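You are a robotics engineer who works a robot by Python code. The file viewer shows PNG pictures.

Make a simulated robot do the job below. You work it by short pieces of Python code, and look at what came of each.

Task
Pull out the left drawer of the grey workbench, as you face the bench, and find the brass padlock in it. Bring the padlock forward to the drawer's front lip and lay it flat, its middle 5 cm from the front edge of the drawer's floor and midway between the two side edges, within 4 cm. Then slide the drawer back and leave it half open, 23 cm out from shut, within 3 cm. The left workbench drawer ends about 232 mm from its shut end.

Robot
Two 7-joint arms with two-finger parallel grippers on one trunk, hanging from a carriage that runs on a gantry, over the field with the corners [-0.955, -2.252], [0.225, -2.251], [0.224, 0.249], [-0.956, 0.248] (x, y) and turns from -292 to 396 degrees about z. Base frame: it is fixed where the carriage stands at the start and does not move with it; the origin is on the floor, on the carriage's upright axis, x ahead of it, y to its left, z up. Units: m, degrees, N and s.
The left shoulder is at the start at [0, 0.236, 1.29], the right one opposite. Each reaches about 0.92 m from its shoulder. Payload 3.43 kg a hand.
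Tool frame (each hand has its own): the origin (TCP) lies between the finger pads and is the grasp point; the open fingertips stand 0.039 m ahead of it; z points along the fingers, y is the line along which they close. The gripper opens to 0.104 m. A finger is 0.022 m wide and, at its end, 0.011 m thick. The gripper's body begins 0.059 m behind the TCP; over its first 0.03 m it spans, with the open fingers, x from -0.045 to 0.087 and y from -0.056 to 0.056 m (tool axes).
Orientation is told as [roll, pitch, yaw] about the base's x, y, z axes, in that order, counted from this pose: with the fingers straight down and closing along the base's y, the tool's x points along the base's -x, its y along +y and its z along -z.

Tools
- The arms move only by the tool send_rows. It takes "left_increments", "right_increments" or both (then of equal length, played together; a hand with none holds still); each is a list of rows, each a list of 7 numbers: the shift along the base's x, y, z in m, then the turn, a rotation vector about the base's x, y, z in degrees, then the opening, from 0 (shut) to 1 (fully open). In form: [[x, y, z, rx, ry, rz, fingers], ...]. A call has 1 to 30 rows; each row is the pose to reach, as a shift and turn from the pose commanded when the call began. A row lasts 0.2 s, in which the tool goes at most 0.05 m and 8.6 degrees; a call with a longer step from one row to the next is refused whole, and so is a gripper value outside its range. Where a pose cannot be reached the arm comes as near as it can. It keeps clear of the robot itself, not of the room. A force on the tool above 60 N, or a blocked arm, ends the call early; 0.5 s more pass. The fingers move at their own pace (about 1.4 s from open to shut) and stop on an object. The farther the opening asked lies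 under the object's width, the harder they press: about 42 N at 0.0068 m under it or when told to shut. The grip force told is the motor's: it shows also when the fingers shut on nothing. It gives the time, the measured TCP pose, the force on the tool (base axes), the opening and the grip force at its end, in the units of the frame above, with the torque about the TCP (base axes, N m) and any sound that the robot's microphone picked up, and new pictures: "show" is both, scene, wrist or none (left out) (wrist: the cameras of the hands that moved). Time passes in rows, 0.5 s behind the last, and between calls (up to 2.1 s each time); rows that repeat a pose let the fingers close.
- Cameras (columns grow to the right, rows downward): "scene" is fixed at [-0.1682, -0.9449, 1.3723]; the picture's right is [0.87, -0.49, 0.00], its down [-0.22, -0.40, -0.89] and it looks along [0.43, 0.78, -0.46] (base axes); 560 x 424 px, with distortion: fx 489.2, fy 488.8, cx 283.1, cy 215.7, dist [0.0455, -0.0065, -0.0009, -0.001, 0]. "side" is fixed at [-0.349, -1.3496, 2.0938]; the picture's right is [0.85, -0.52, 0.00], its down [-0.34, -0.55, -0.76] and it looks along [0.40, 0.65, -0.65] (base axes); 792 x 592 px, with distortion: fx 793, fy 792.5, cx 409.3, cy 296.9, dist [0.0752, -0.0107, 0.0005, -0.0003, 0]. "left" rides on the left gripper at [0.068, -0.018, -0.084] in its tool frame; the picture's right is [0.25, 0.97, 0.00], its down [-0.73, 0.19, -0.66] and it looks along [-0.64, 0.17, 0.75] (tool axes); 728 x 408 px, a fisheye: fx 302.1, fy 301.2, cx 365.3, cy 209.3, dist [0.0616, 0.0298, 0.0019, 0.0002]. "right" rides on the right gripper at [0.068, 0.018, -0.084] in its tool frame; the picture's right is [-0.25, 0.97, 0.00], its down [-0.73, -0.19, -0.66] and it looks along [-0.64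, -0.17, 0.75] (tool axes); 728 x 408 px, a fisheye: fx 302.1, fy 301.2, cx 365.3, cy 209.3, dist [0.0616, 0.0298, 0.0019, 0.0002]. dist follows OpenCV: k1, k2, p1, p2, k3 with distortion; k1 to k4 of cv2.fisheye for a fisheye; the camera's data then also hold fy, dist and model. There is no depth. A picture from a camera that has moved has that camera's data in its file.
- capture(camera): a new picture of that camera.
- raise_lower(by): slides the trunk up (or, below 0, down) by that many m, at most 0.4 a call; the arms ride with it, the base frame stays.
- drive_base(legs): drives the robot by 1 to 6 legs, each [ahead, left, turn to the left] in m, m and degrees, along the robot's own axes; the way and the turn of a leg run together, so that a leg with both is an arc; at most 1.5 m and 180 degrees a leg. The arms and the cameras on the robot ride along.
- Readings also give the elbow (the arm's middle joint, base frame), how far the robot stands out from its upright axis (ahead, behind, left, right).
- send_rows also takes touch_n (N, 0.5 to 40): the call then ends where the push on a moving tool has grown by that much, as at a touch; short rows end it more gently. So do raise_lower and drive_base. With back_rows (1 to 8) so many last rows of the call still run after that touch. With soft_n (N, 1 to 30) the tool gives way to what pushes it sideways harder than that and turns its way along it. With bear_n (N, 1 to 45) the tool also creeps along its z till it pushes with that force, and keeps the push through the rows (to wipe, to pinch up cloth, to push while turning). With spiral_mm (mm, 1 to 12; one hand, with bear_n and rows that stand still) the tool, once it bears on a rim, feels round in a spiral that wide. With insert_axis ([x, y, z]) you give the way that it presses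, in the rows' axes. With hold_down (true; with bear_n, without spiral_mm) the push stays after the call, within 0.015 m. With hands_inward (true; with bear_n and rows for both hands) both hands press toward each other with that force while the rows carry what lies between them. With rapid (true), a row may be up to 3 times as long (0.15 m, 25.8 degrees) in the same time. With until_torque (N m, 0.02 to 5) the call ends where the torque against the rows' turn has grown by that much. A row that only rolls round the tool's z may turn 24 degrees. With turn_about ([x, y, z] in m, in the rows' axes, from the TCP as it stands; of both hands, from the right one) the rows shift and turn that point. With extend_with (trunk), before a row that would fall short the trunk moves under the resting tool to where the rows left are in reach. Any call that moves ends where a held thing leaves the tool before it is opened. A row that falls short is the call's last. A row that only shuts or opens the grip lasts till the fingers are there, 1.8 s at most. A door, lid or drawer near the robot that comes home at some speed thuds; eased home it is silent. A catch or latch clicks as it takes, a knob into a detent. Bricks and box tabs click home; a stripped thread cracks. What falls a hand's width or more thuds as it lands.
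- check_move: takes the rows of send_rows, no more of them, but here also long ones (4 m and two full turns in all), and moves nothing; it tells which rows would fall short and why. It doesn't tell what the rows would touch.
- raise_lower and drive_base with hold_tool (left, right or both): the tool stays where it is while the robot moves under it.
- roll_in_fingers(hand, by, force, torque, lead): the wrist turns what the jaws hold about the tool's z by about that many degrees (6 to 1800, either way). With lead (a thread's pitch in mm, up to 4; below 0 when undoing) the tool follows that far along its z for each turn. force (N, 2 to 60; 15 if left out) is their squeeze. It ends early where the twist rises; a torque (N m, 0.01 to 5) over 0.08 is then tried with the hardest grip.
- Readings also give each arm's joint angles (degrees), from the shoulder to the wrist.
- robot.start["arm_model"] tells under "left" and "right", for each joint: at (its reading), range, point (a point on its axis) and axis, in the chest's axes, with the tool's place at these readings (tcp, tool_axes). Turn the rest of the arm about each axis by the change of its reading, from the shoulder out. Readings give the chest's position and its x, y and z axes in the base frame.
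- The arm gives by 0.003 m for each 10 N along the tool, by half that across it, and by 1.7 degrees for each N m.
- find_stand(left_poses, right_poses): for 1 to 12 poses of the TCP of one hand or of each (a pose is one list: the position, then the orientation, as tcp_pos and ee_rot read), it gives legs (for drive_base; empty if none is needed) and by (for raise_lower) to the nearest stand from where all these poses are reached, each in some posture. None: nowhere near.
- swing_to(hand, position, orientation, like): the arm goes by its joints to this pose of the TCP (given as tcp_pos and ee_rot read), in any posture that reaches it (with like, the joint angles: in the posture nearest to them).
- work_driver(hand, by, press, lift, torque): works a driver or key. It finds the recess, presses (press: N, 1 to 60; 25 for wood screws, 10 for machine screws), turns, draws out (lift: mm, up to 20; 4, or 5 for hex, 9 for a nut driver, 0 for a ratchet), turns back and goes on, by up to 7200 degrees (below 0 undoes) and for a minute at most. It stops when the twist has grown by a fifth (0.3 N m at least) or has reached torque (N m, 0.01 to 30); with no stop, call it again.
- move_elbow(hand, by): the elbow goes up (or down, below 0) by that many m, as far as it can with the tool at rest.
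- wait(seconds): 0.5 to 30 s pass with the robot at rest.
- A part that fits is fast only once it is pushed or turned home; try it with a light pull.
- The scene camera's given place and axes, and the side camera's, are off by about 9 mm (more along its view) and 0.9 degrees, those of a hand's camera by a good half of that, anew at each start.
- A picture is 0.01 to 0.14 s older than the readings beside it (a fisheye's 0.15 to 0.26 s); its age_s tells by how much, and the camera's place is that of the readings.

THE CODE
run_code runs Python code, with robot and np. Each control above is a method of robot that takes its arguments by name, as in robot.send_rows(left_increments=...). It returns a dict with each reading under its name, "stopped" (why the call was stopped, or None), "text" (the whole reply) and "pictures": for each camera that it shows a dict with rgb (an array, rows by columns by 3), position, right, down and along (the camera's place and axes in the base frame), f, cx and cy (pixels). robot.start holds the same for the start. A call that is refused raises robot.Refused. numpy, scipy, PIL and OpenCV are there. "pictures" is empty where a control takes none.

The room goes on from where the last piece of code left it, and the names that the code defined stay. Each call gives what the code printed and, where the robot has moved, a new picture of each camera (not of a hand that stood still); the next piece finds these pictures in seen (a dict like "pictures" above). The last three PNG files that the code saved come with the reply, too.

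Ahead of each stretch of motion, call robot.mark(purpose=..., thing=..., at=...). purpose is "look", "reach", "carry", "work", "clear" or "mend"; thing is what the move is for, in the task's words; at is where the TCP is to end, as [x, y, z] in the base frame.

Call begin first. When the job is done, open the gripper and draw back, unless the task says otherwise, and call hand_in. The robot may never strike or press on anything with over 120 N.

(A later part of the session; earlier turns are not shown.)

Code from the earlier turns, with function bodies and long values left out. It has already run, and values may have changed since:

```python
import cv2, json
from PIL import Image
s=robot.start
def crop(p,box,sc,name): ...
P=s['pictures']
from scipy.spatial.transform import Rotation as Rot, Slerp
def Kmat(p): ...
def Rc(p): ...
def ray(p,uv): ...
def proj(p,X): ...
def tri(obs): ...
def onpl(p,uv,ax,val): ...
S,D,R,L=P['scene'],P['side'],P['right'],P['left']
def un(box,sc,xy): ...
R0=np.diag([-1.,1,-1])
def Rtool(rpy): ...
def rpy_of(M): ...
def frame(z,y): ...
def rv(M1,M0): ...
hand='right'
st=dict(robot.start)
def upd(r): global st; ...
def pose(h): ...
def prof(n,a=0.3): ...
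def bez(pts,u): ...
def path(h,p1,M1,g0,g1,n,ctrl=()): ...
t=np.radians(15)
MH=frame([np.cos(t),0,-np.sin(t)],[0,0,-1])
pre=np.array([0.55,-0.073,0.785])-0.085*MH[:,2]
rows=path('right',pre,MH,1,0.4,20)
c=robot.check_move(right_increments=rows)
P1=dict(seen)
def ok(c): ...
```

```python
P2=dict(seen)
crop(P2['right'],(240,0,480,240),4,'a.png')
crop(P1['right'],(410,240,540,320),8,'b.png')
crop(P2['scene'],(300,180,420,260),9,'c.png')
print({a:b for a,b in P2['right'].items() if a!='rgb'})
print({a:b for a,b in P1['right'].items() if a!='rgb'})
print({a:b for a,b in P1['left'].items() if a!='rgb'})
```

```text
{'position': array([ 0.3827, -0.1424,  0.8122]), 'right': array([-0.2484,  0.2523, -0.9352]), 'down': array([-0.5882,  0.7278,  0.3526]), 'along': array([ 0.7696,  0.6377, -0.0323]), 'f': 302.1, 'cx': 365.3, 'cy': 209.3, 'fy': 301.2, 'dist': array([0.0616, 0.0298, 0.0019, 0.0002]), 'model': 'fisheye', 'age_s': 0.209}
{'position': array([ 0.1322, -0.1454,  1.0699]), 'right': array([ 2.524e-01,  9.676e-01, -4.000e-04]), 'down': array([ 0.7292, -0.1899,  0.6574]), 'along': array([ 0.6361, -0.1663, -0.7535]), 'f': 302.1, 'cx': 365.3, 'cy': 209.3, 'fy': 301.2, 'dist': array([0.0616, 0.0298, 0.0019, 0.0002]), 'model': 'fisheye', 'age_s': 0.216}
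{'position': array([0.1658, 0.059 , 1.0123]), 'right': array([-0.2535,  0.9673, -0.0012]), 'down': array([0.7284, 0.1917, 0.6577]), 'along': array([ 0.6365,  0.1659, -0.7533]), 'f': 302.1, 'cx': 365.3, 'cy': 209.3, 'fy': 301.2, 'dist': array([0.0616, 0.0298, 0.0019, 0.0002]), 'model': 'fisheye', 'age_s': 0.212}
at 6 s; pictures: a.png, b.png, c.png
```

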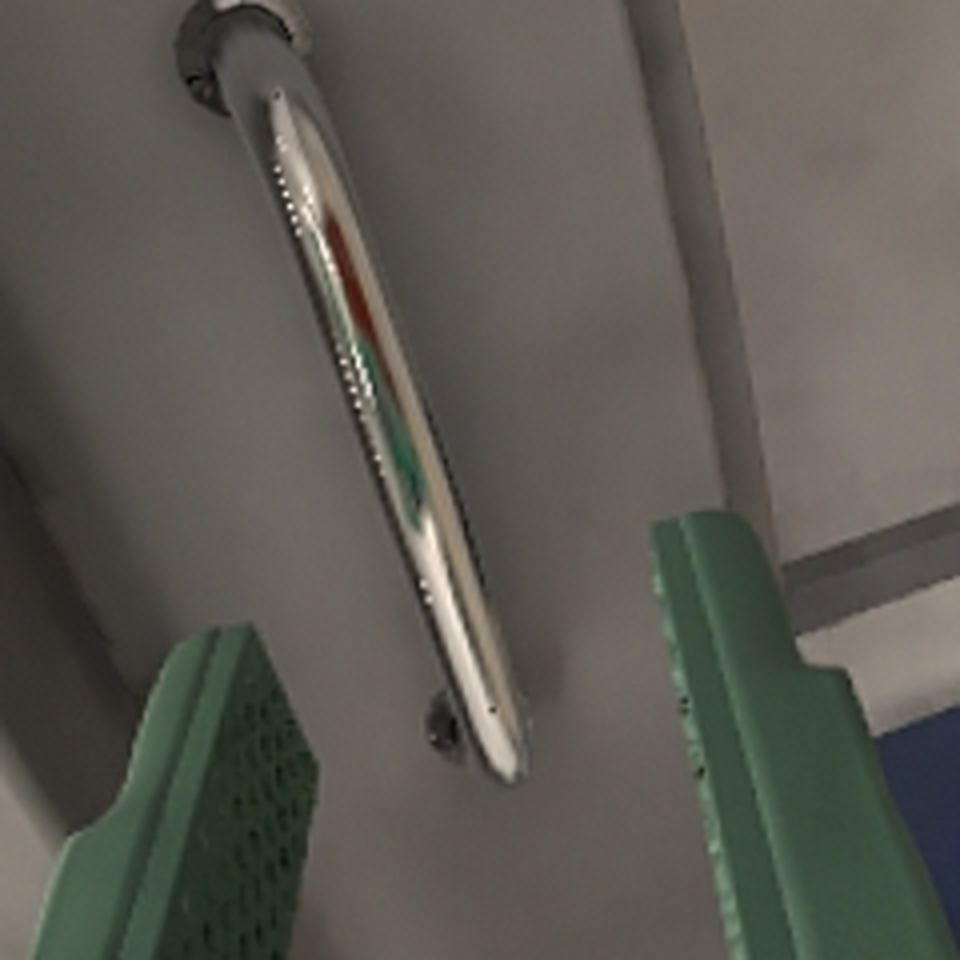

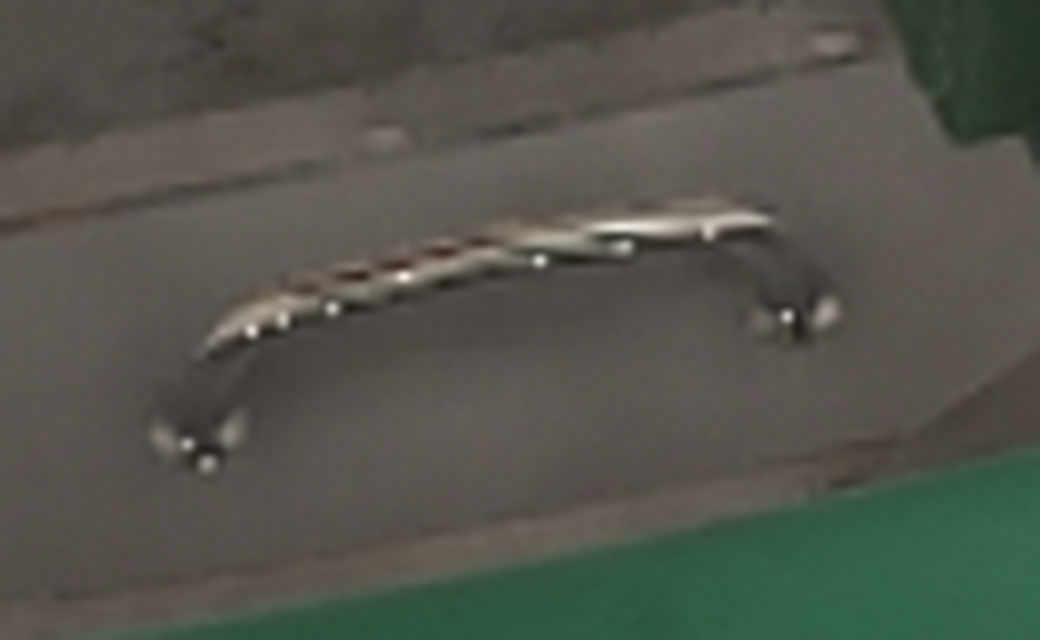

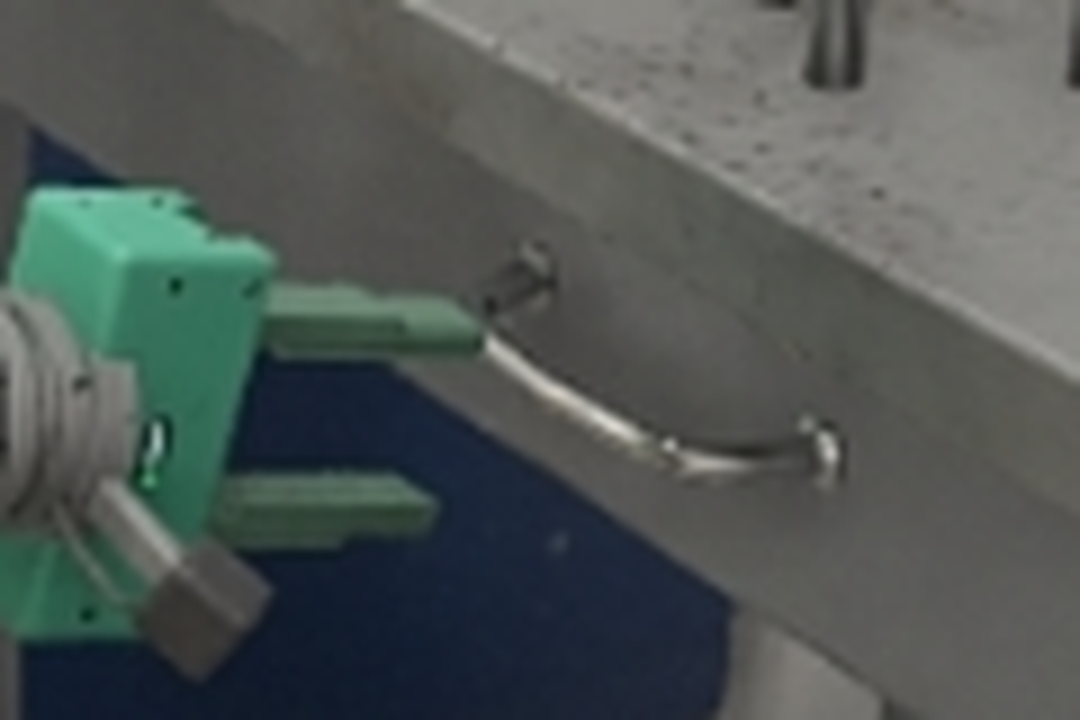

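```python
from scipy.optimize import least_squares
cams=['scene','side','left','right']
def corr(p,c):
    q=dict(p); M=Rc(p); q['position']=np.array(p['position'])+M@c[:3]
    M2=M@Rot.from_rotvec(c[3:]).as_matrix(); q['right'],q['down'],q['along']=M2.T; return q
def toolcam(h):
    sg=1 if h=='right' else -1
    p=dict(P[h]); M=Rtool(s[h+'_ee_rot']); 
    p['position']=np.array([0.068,0.018*sg,-0.084])
    for k in('right','down','along'): p[k]=R0.T@P[h][k]
    return p
TC={h:toolcam(h) for h in('left','right')}
A=lambda xy:un((240,0),4,xy); B=lambda xy:un((410,240),8,xy); C=lambda xy:un((300,180),9,xy)
pR2,MR2=pose('right')
known=[('right',TC['right'],A((250,622)),[0.011,-0.021,0.039],2),('right',TC['right'],A((320,768)),[-0.011,-0.021,0.039],2),('right',TC['right'],A((652,523)),[0.011,0.021,0.039],2),
('right',TC['right'],(249,159),[0.011,-0.052,0.039],2),('right',TC['right'],(267,190),[-0.011,-0.052,0.039],2),('right',TC['right'],(469,106),[0.011,0.052,0.039],2),
('left',TC['left'],(248,111),[0.011,-0.052,0.039],2),('left',TC['left'],(477,164),[0.011,0.052,0.039],2),('left',TC['left'],(459,197),[-0.011,0.052,0.039],2),
('scene',S,C((438,502)),pR2+MR2@[0.011,0.021,0.039],1.5),('scene',S,C((484,350)),pR2+MR2@[0.011,-0.021,0.039],1.5)]
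for k in known: print(k[0],np.round(k[2],1),proj(k[1],k[3]).round(1))
free={'fl':[('scene',S,C((535,268))),('right',R,un((380,170),5,(673,382))),('left',L,(248,280)),('right',P1['right'],B((795,315))),('left',P1['left'],(251,313)),('right',P2['right'],A((465,722)))],
'fr':[('scene',S,C((820,455))),('right',R,un((380,170),5,(249,465))),('right',P1['right'],B((198,432))),('right',P2['right'],A((242,48)))],
'leg':[('scene',S,(292,354)),('side',D,un((340,180),4,(158,850))),('left',L,(422,105)),('right',R,(521,61)),('left',P1['left'],(415,127)),('right',P1['right'],(521,83))],
'knob':[('scene',S,un((270,130),4,(513,728))),('side',D,un((340,180),4,(614,685))),('left',L,(327,203)),('right',R,un((380,170),5,(515,50))),('right',P2['right'],(563,69)),('left',P1['left'],(322,221)),('right',P1['right'],(482,198))],
'card':[('scene',S,un((270,130),4,(873,430))),('side',D,un((340,180),4,(817,598)))],
'card2':[('scene',S,un((270,130),4,(1012,381))),('side',D,un((340,180),4,(960,533)))],
'BR':[('scene',S,un((270,130),4,(960,800))),('side',D,un((340,180),4,(875,905))),('right',P1['right'],(255,293))],
'topcorner':[('scene',S,(265,135)),('side',D,(342,169))],
}
def solve():
    names=list(free); X0=[tri([(p,uv) for _,p,uv in free[n]])[0] for n in names]
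    def res(x):
        cc={c:x[6*i:6*i+6] for i,c in enumerate(cams)}; r=[]
        for c in cams:
            k=1 if c in('scene','side') else .55
            r+=list(cc[c][:3]/(0.007*k))+list(cc[c][3:]/np.radians(0.6*k))
        for c,p,uv,X,sg in known: r+=list((proj(corr(p,cc[c]),X)[0]-uv)/sg)
        for j,n in enumerate(names):
            X=x[24+3*j:27+3*j]
            for c,p,uv in free[n]:
                sg=0.7 if c in('scene','side') else np.hypot(0.8,302*0.0015/np.linalg.norm(X-p['position']))
                r+=list((proj(corr(p,cc[c]),X)[0]-uv)/sg)
            if n=='leg': r.append(X[2]/0.003)
        return np.array(r)
    o=least_squares(res,np.concatenate([np.zeros(24),*X0]),loss='soft_l1')
    CC={c:o.x[6*i:6*i+6] for i,c in enumerate(cams)}
    for c in cams: print(c,(CC[c][:3]*1000).round(1),np.degrees(CC[c][3:]).round(2))
    XX={n:o.x[24+3*j:27+3*j] for j,n in enumerate(names)}
    for n in names: print(n,XX[n].round(4),[float(np.linalg.norm(proj(corr(p,CC[c]),XX[n])[0]-uv).round(1)) for c,p,uv in free[n]])
    return CC,XX
CC,XX=solve()
cp=lambda d,c:corr(d[c],CC[c])
zh=(XX['fl'][2]+XX['fr'][2])/2
print('bar',onpl(cp(P,'right'),un((380,170),5,(455,333)),2,zh),onpl(cp(P1,'right'),B((490,252)),2,zh),onpl(cp(P1,'left'),(207,288),2,zh),onpl(cp(P,'scene'),C((575,402)),2,zh),onpl(cp(P,'side'),un((340,180),4,(412,453)),2,zh))
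print(onpl(cp(P2,'right'),A((425,500)),0,0.55))
```

```text
right [302.1 155.1] [[314.6 140.3]]
right [319.6 191.6] [[329.8 177.9]]
right [402.6 130.4] [[405.  118.8]]
right [249 159] [[255.9 156.4]]
right [267 190] [[274.5 190.7]]
right [469 106] [[473.7 105.2]]
left [248 111] [[257.1 104.6]]
left [477 164] [[474.9 156.1]]
left [459 197] [[456.2 190.4]]
scene [348.2 235.3] [[349.  229.4]]
scene [353.3 218.4] [[353.5 214. ]]
scene [1.1 0.  0.3] [ 0.62 -0.24  0.13]
side [-0.9 -1.4  0.8] [ 0.05  0.25 -0.41]
left [ 0.7 -5.   5.4] [-0.26  0.13  0.14]
right [ 2.7 -3.9  0.3] [-0.87  0.4   0.16]
fl [ 0.5826 -0.0056  0.7966] [0.3, 1.3, 0.1, 0.4, 1.0, 3.1]
fr [ 0.5814 -0.1364  0.7966] [0.5, 1.3, 0.3, 1.4]
leg [5.872e-01 3.565e-01 4.000e-04] [0.1, 0.2, 0.6, 0.2, 0.9, 0.4]
knob [0.8757 0.0997 0.2763] [0.2, 0.1, 0.9, 0.9, 0.5, 1.1, 0.4]
card [ 0.594  -0.3978  0.899 ] [0.1, 0.1]
card2 [ 0.6997 -0.3948  0.8975] [0.2, 0.2]
BR [ 0.5826 -0.4928  0.7429] [0.2, 0.2, 0.4]
topcorner [0.5329 0.4483 0.889 ] [0.1, 0.1]
bar [ 0.5375 -0.0734  0.7966] [ 0.535  -0.0739  0.7966] [ 0.5342 -0.0645  0.7966] [ 0.5414 -0.0799  0.7966] [ 0.5398 -0.077   0.7966]
[ 0.55   -0.0698  0.7953]
at 6 s; pictures: none, as the robot has not moved
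```

```python
def draw(p,pts,box,sc,name,col=(255,0,0)):
    im=np.array(Image.fromarray(p['rgb']).crop(box).resize((int((box[2]-box[0])*sc),int((box[3]-box[1])*sc)),Image.LANCZOS))
    for u in proj(p,pts): cv2.circle(im,(int((u[0]+.5-box[0])*sc),int((u[1]+.5-box[1])*sc)),3,col,-1)
    Image.fromarray(im).save(name)
for img,w,nm in((P['right']['rgb'],0.052,'a.png'),(P2['right']['rgb'],0.021,'b.png')):
    q=dict(TC['right']);q['rgb']=img
    draw(q,[[x,y,z] for x in(-.011,.011) for y in(-w,w) for z in(0.039,0.02,0,-0.02,-0.039)],(130,80,630,350),2.6,nm)
for uv in [(249,159),(191,272),(469,106),(538.5,207),(302,155),(258,293),(402.6,130.4),(437,265)]:
    print(uv,onpl(TC['right'],uv,0,0.011))
```

```text
(249, 159) [ 0.011  -0.0557  0.0383]
(191, 272) [ 0.011  -0.0557 -0.0305]
(469, 106) [0.011  0.0499 0.039 ]
(538.5, 207) [ 0.011  0.05  -0.029]
(302, 155) [ 0.011  -0.0252  0.0276]
(258, 293) [ 0.011  -0.0263 -0.0416]
(402.6, 130.4) [0.011  0.0188 0.0284]
(437, 265) [ 0.011   0.0202 -0.041 ]
at 6 s; pictures: a.png, b.png
```

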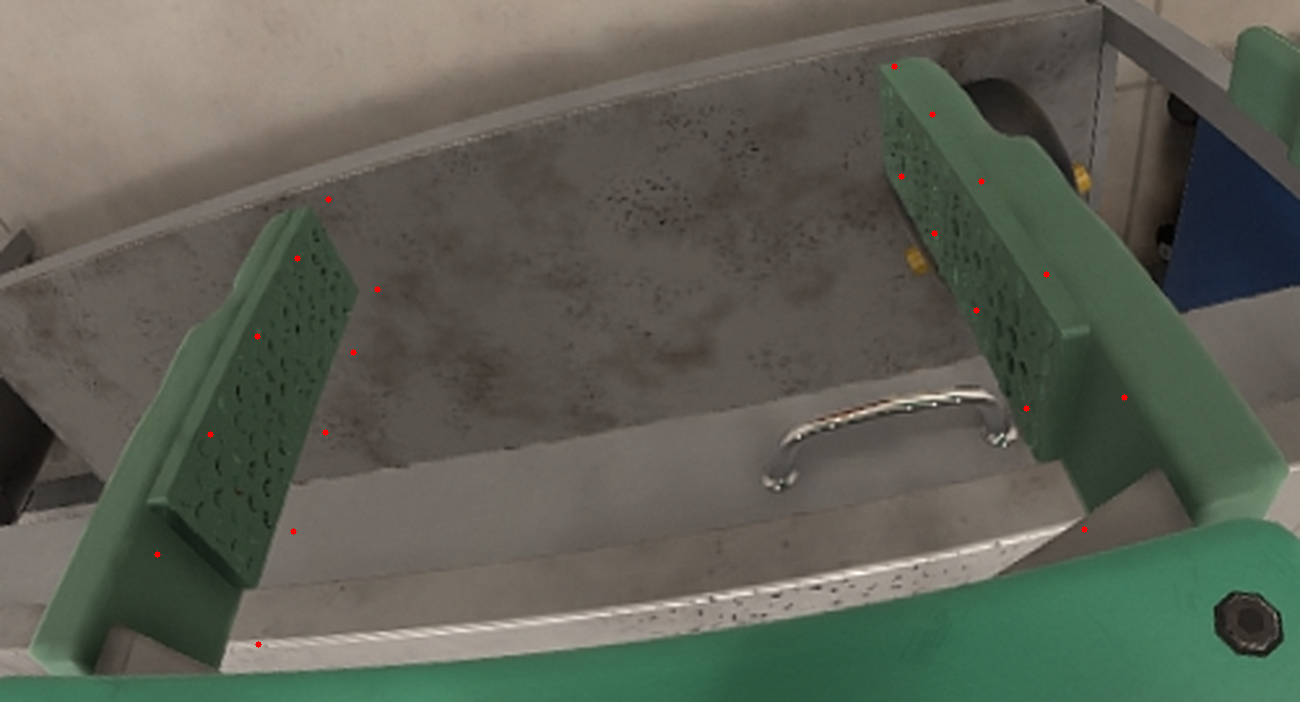

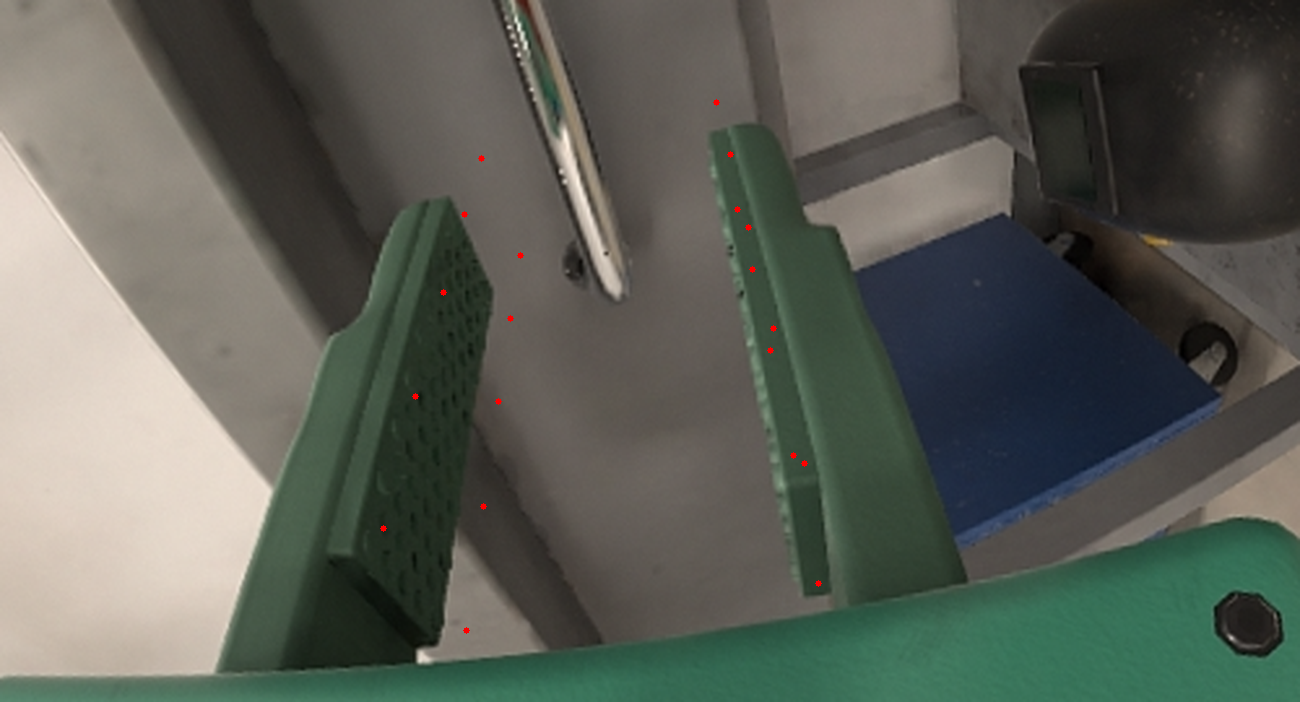

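```python
tipz=lambda w:0.039-0.36*(0.104-w)/2
tz=tipz(0.042)
known=[('right',TC['right'],A((250,622)),[0.011,-0.0215,tz],2),('right',TC['right'],A((320,768)),[-0.011,-0.0215,tz],2),('right',TC['right'],A((652,523)),[0.011,0.0215,tz],2),
('right',TC['right'],(249,159),[0.011,-0.0525,0.039],2),('right',TC['right'],(267,190),[-0.011,-0.0525,0.039],2),('right',TC['right'],(469,106),[0.011,0.0525,0.039],2),
('left',TC['left'],(248,111),[0.011,-0.0525,0.039],2),('left',TC['left'],(477,164),[0.011,0.0525,0.039],2),('left',TC['left'],(459,197),[-0.011,0.0525,0.039],2),
('scene',S,C((438,502)),pR2+MR2@[0.011,0.0215,tz],1.5),('scene',S,C((484,350)),pR2+MR2@[0.011,-0.0215,tz],1.5)]
CC,XX=solve()
zh=(XX['fl'][2]+XX['fr'][2])/2
print('bar',onpl(cp(P,'right'),un((380,170),5,(455,333)),2,zh),onpl(cp(P1,'right'),B((490,252)),2,zh),onpl(cp(P1,'left'),(207,288),2,zh),onpl(cp(P,'scene'),C((575,402)),2,zh),onpl(cp(P,'side'),un((340,180),4,(412,453)),2,zh))
print(onpl(cp(P2,'right'),A((425,500)),0,0.54))
for x in(0.54,0.55): print('top',onpl(cp(P2,'right'),(130,130),0,x),onpl(cp(P,'right'),un((380,170),5,(825,552)),0,x),'under',onpl(cp(P2,'right'),(200,130),0,x),onpl(cp(P,'right'),un((380,170),5,(400,516)),0,x))
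```

```text
scene [-1.  -0.7 -1.1] [ 0.6  -0.26  0.04]
side [-1.8 -2.   1. ] [ 0.03  0.21 -0.52]
left [ 0.6 -4.5  4. ] [-0.17  0.11  0.19]
right [ 2.2 -1.9 -0.6] [-0.68  0.4   0.15]
fl [ 0.5802 -0.0062  0.7983] [0.2, 0.8, 0.3, 0.6, 1.2, 2.4]
fr [ 0.5791 -0.1364  0.7981] [0.5, 0.6, 0.6, 0.7]
leg [5.852e-01 3.567e-01 5.000e-04] [0.2, 0.2, 0.6, 0.1, 0.7, 0.3]
knob [0.8721 0.0985 0.279 ] [0.2, 0.0, 0.9, 1.1, 0.3, 1.0, 0.6]
card [ 0.5918 -0.3972  0.9003] [0.1, 0.1]
card2 [ 0.6973 -0.3942  0.899 ] [0.2, 0.3]
BR [ 0.5809 -0.4922  0.7441] [0.1, 0.2, 0.3]
topcorner [0.5286 0.4465 0.8905] [0.1, 0.1]
bar [ 0.5368 -0.074   0.7982] [ 0.5338 -0.0745  0.7982] [ 0.5318 -0.0645  0.7982] [ 0.5382 -0.0802  0.7982] [ 0.5368 -0.0775  0.7982]
[ 0.54   -0.0732  0.797 ]
top [ 0.54   -0.1194  0.9062] [ 0.54   -0.0029  0.8868] under [ 0.54   -0.1022  0.8712] [ 0.54   -0.1013  0.8514]
top [ 0.55   -0.1179  0.9123] [0.55   0.0014 0.8812] under [ 0.55   -0.0995  0.8751] [ 0.55   -0.1     0.8447]
at 6 s; pictures: none, as the robot has not moved
```

```python
g=np.array([0.5345,-0.072,0.7975])
robot.mark(purpose='reach',thing='handle of the left drawer',at=g.tolist())
rows=path('right',g,None,0.4,0.4,6)
rows.append(rows[-1][:6]+[0.0])
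upd(robot.send_rows(right_increments=rows));
```

```text
time_s: 9.0
left_tcp_pos: [0.2336, 0.0746, 0.9294]
left_ee_rot: [-0.1, -0.1, 0.0]
left_force: [0.2, 0.2, 0.0]
left_moment: [0.01, -0.03, 0.03]
left_opening: 0.1043
left_finger_force: 0.0
left_joint angles: [-26.7, -49.7, 79.8, 78.2, 53.1, -138.8, 79.8]
left_elbow: [-0.1002, 0.2413, 1.0619]
right_tcp_pos: [0.5373, -0.0737, 0.7984]
right_ee_rot: [-75.3, -0.2, 90.1]
right_force: [3.4, 0.1, 1.9]
right_moment: [0.07, 0.0, 0.0]
right_opening: 0.0117
right_finger_force: 42.3
right_joint angles: [-21.3, 4.0, 11.6, 60.6, -79.3, -23.8, 6.9]
right_elbow: [-0.0025, -0.2054, 0.9779]
right joints allow a turn about the tool's z of: [170.0, -220.0]
trunk travel left (down, up): [-0.303, 0.337]
robot x, y, heading: [-0.0892, 0.0023, -0.0]
stands out: [0.651, 0.198, 0.371, 0.328]
chest position: [-0.0878, 0.0001, 1.2868]
chest axes: [[1.0, 0.0, 0.0007], [0.0, 1.0, -0.0001], [-0.0007, 0.0001, 1.0]]
at 9 s; pictures: scene, right, side
```

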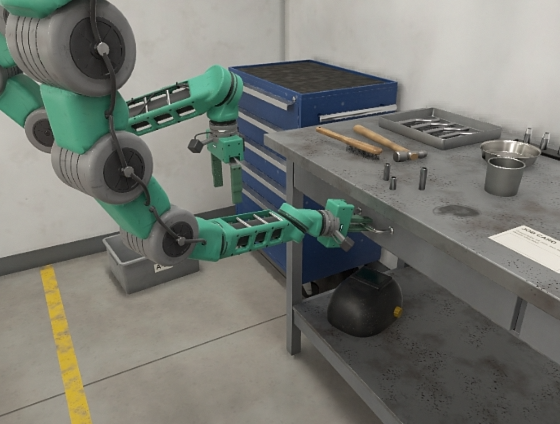

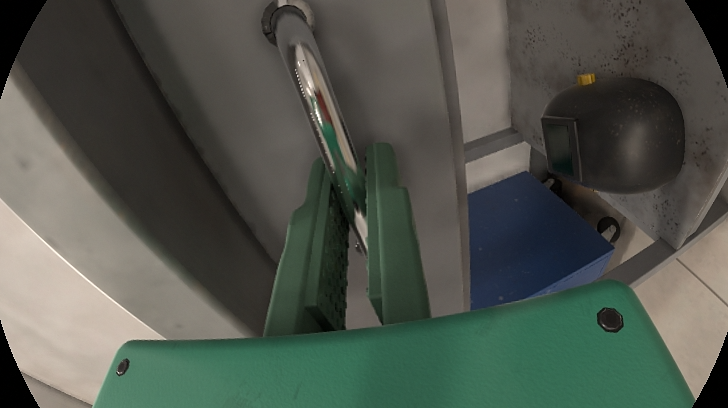

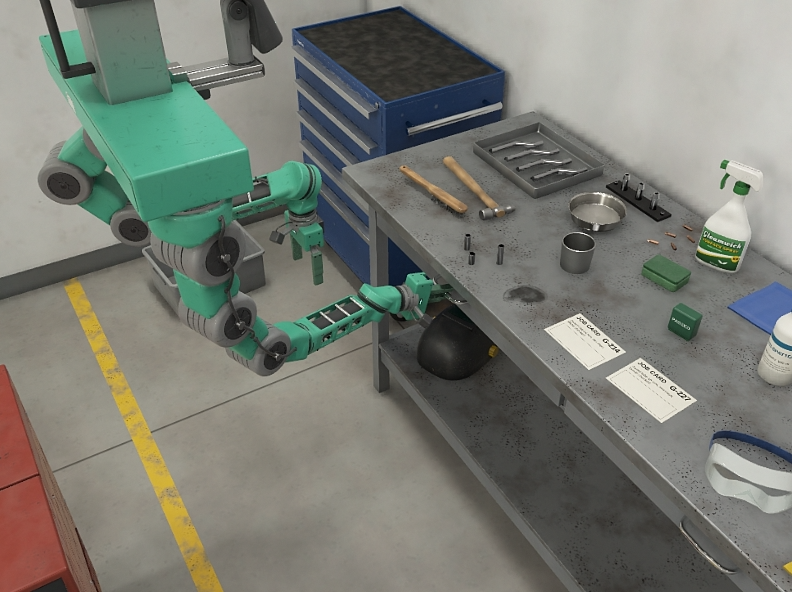

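```python
P3=dict(seen); shut=np.array(st['right_tcp_pos'])
tgt=shut+[-0.42,0,0]
rows=path('right',tgt,None,0,0,26)
c=robot.check_move(right_increments=rows);print(c['text'])
robot.mark(purpose='work',thing='left drawer of the workbench',at=tgt.tolist())
if ok(c): upd(robot.send_rows(right_increments=rows,soft_n=12))
```

```text
every row is in reach
time_s: 14.5
left_tcp_pos: [0.2338, 0.0744, 0.9295]
left_ee_rot: [-0.1, -0.1, 0.0]
left_force: [-0.3, 0.4, -0.2]
left_moment: [0.04, -0.01, -0.01]
left_opening: 0.1043
left_finger_force: 0.1
left_joint angles: [-26.7, -49.7, 79.8, 78.2, 53.1, -138.8, 79.8]
left_elbow: [-0.1002, 0.2413, 1.0619]
right_tcp_pos: [0.1169, -0.0737, 0.7995]
right_ee_rot: [-75.5, -0.2, 89.7]
right_force: [3.9, -1.6, 6.2]
right_moment: [0.13, -0.01, -0.28]
right_opening: 0.0117
right_finger_force: 42.1
right_joint angles: [-91.2, -46.5, 12.9, 103.0, -43.0, -104.4, 53.4]
right_elbow: [-0.084, -0.4098, 1.0214]
right joints allow a turn about the tool's z of: [120.0, -230.0]
trunk travel left (down, up): [-0.303, 0.337]
robot x, y, heading: [-0.0892, 0.0023, -0.0]
stands out: [0.377, 0.198, 0.371, 0.477]
chest position: [-0.0877, 0.0, 1.2868]
chest axes: [[1.0, 0.0, 0.0009], [0.0, 1.0, -0.0002], [-0.0009, 0.0002, 1.0]]
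at 15 s; pictures: scene, right, side
```

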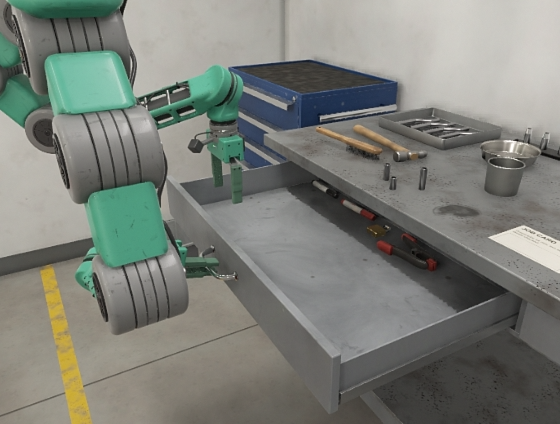

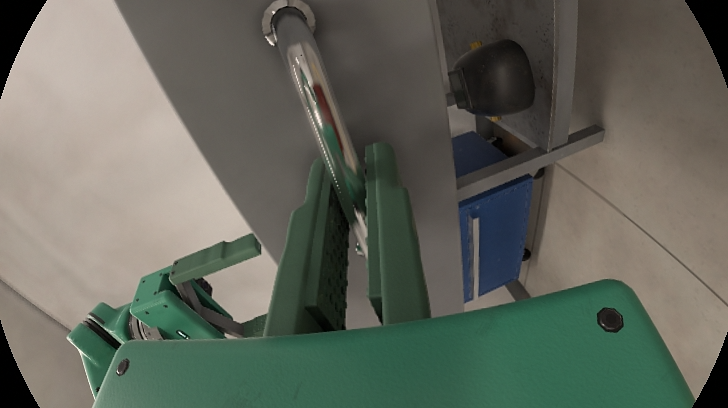

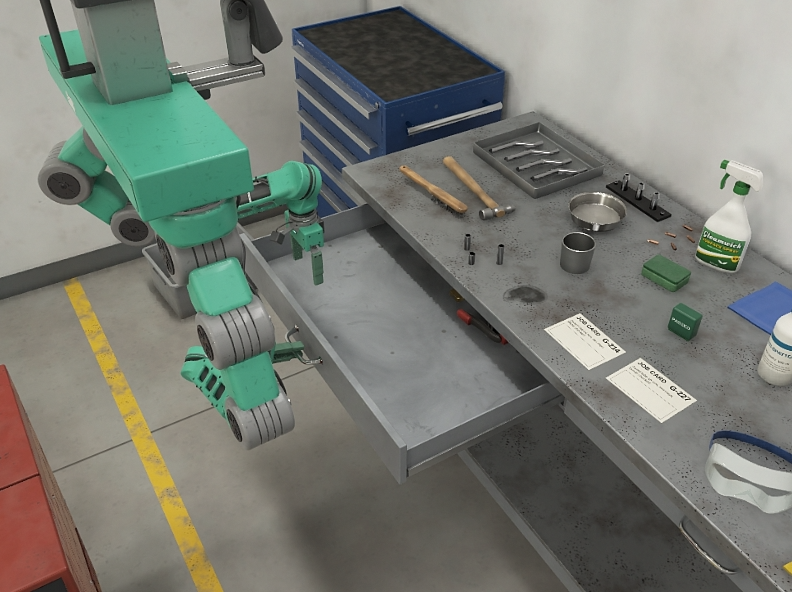

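```python
P4=dict(seen)
P4['left']=robot.capture(camera='left')['pictures']['left']
crop(P4['scene'],(295,160,455,290),8,'a.png')
crop(P4['left'],(0,0,728,408),2,'b.png')
crop(P4['side'],(420,260,540,370),8,'c.png')
```

```text
at 15 s; pictures: a.png, b.png, c.png
```

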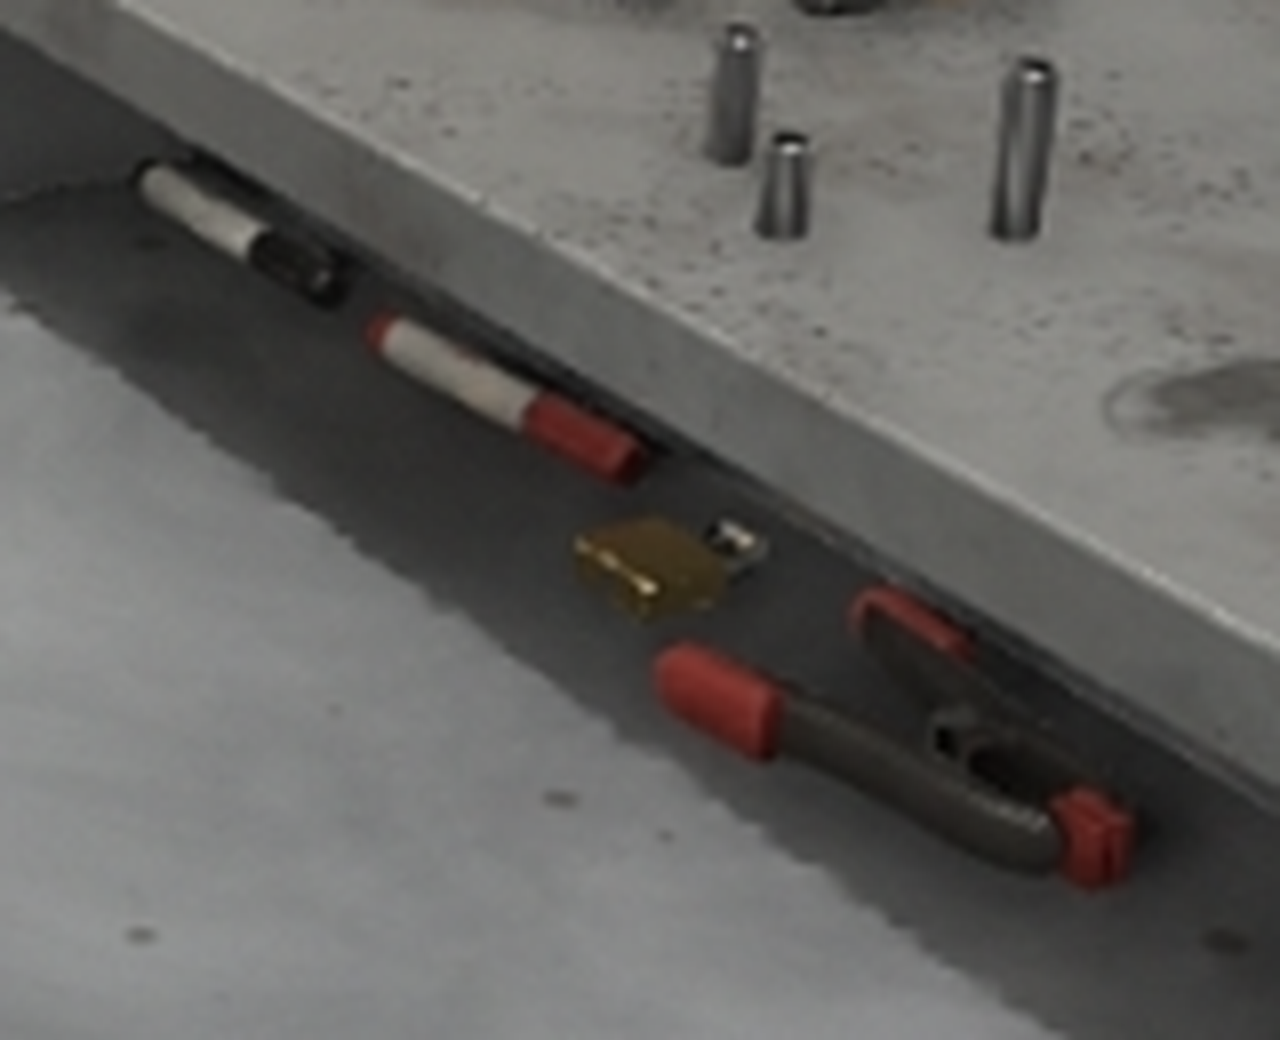

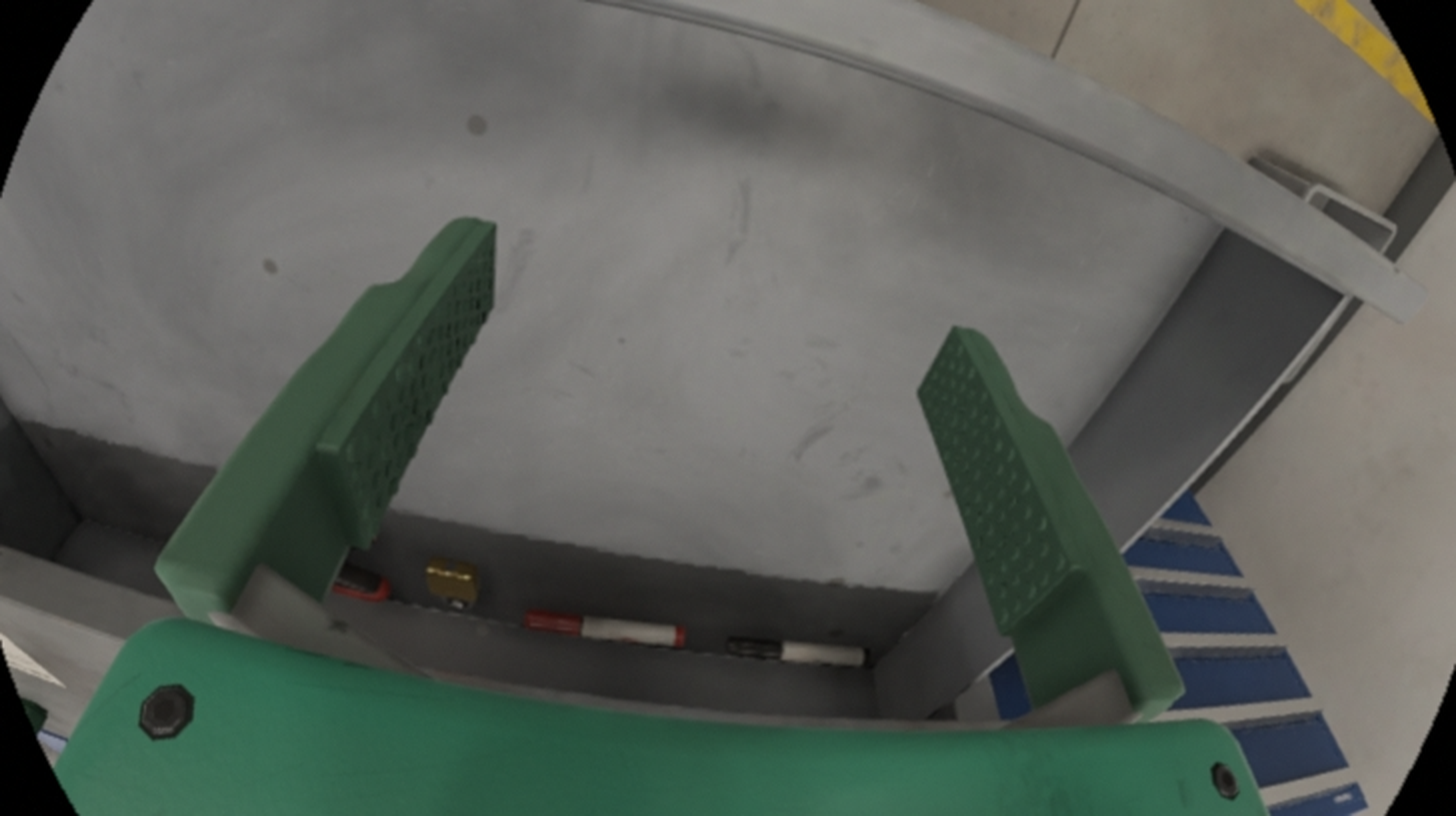

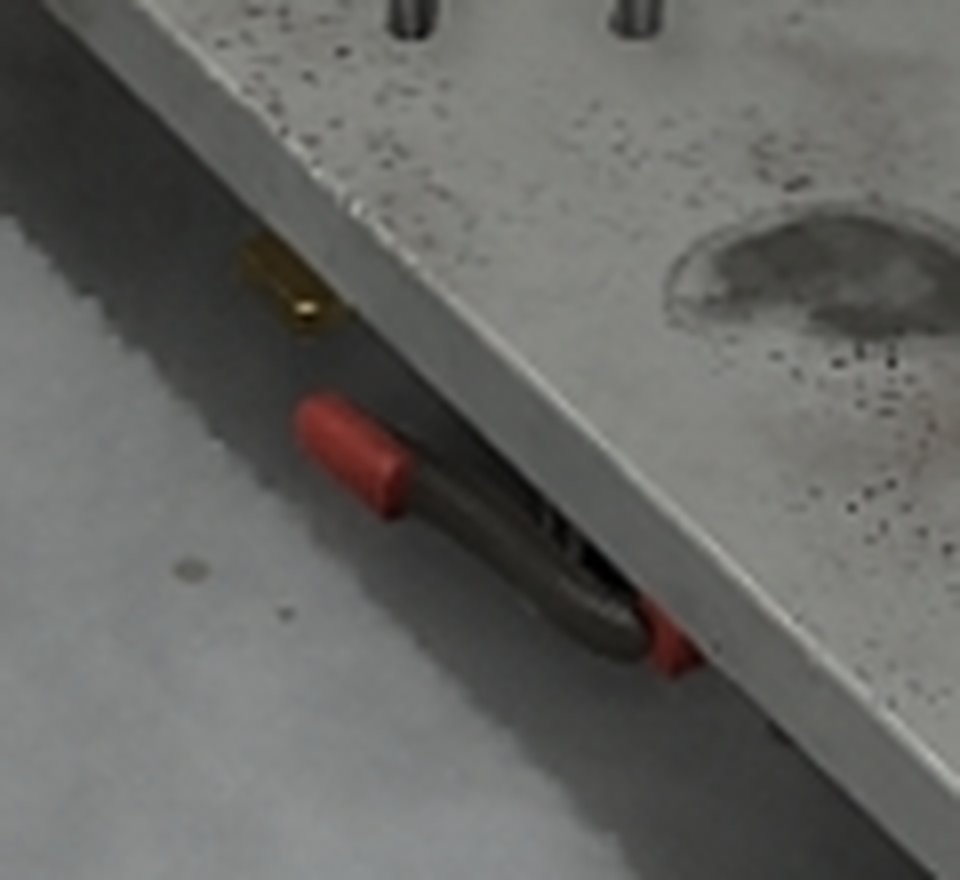

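```python
def cropg(p,box,sc,name,gain=1.6):
    im=Image.fromarray(np.clip(p['rgb'].astype(float)*gain,0,255).astype(np.uint8)).crop(box)
    im.resize((int(im.width*sc),int(im.height*sc)),Image.LANCZOS).save(name)
cropg(P4['left'],(150,250,310,340),8,'a.png',2)
cropg(P4['scene'],(150,140,550,424),3.5,'b.png',1.4)
cropg(P4['side'],(220,180,590,500),3.5,'c.png',1.4)
```

```text
at 15 s; pictures: a.png, b.png, c.png
```

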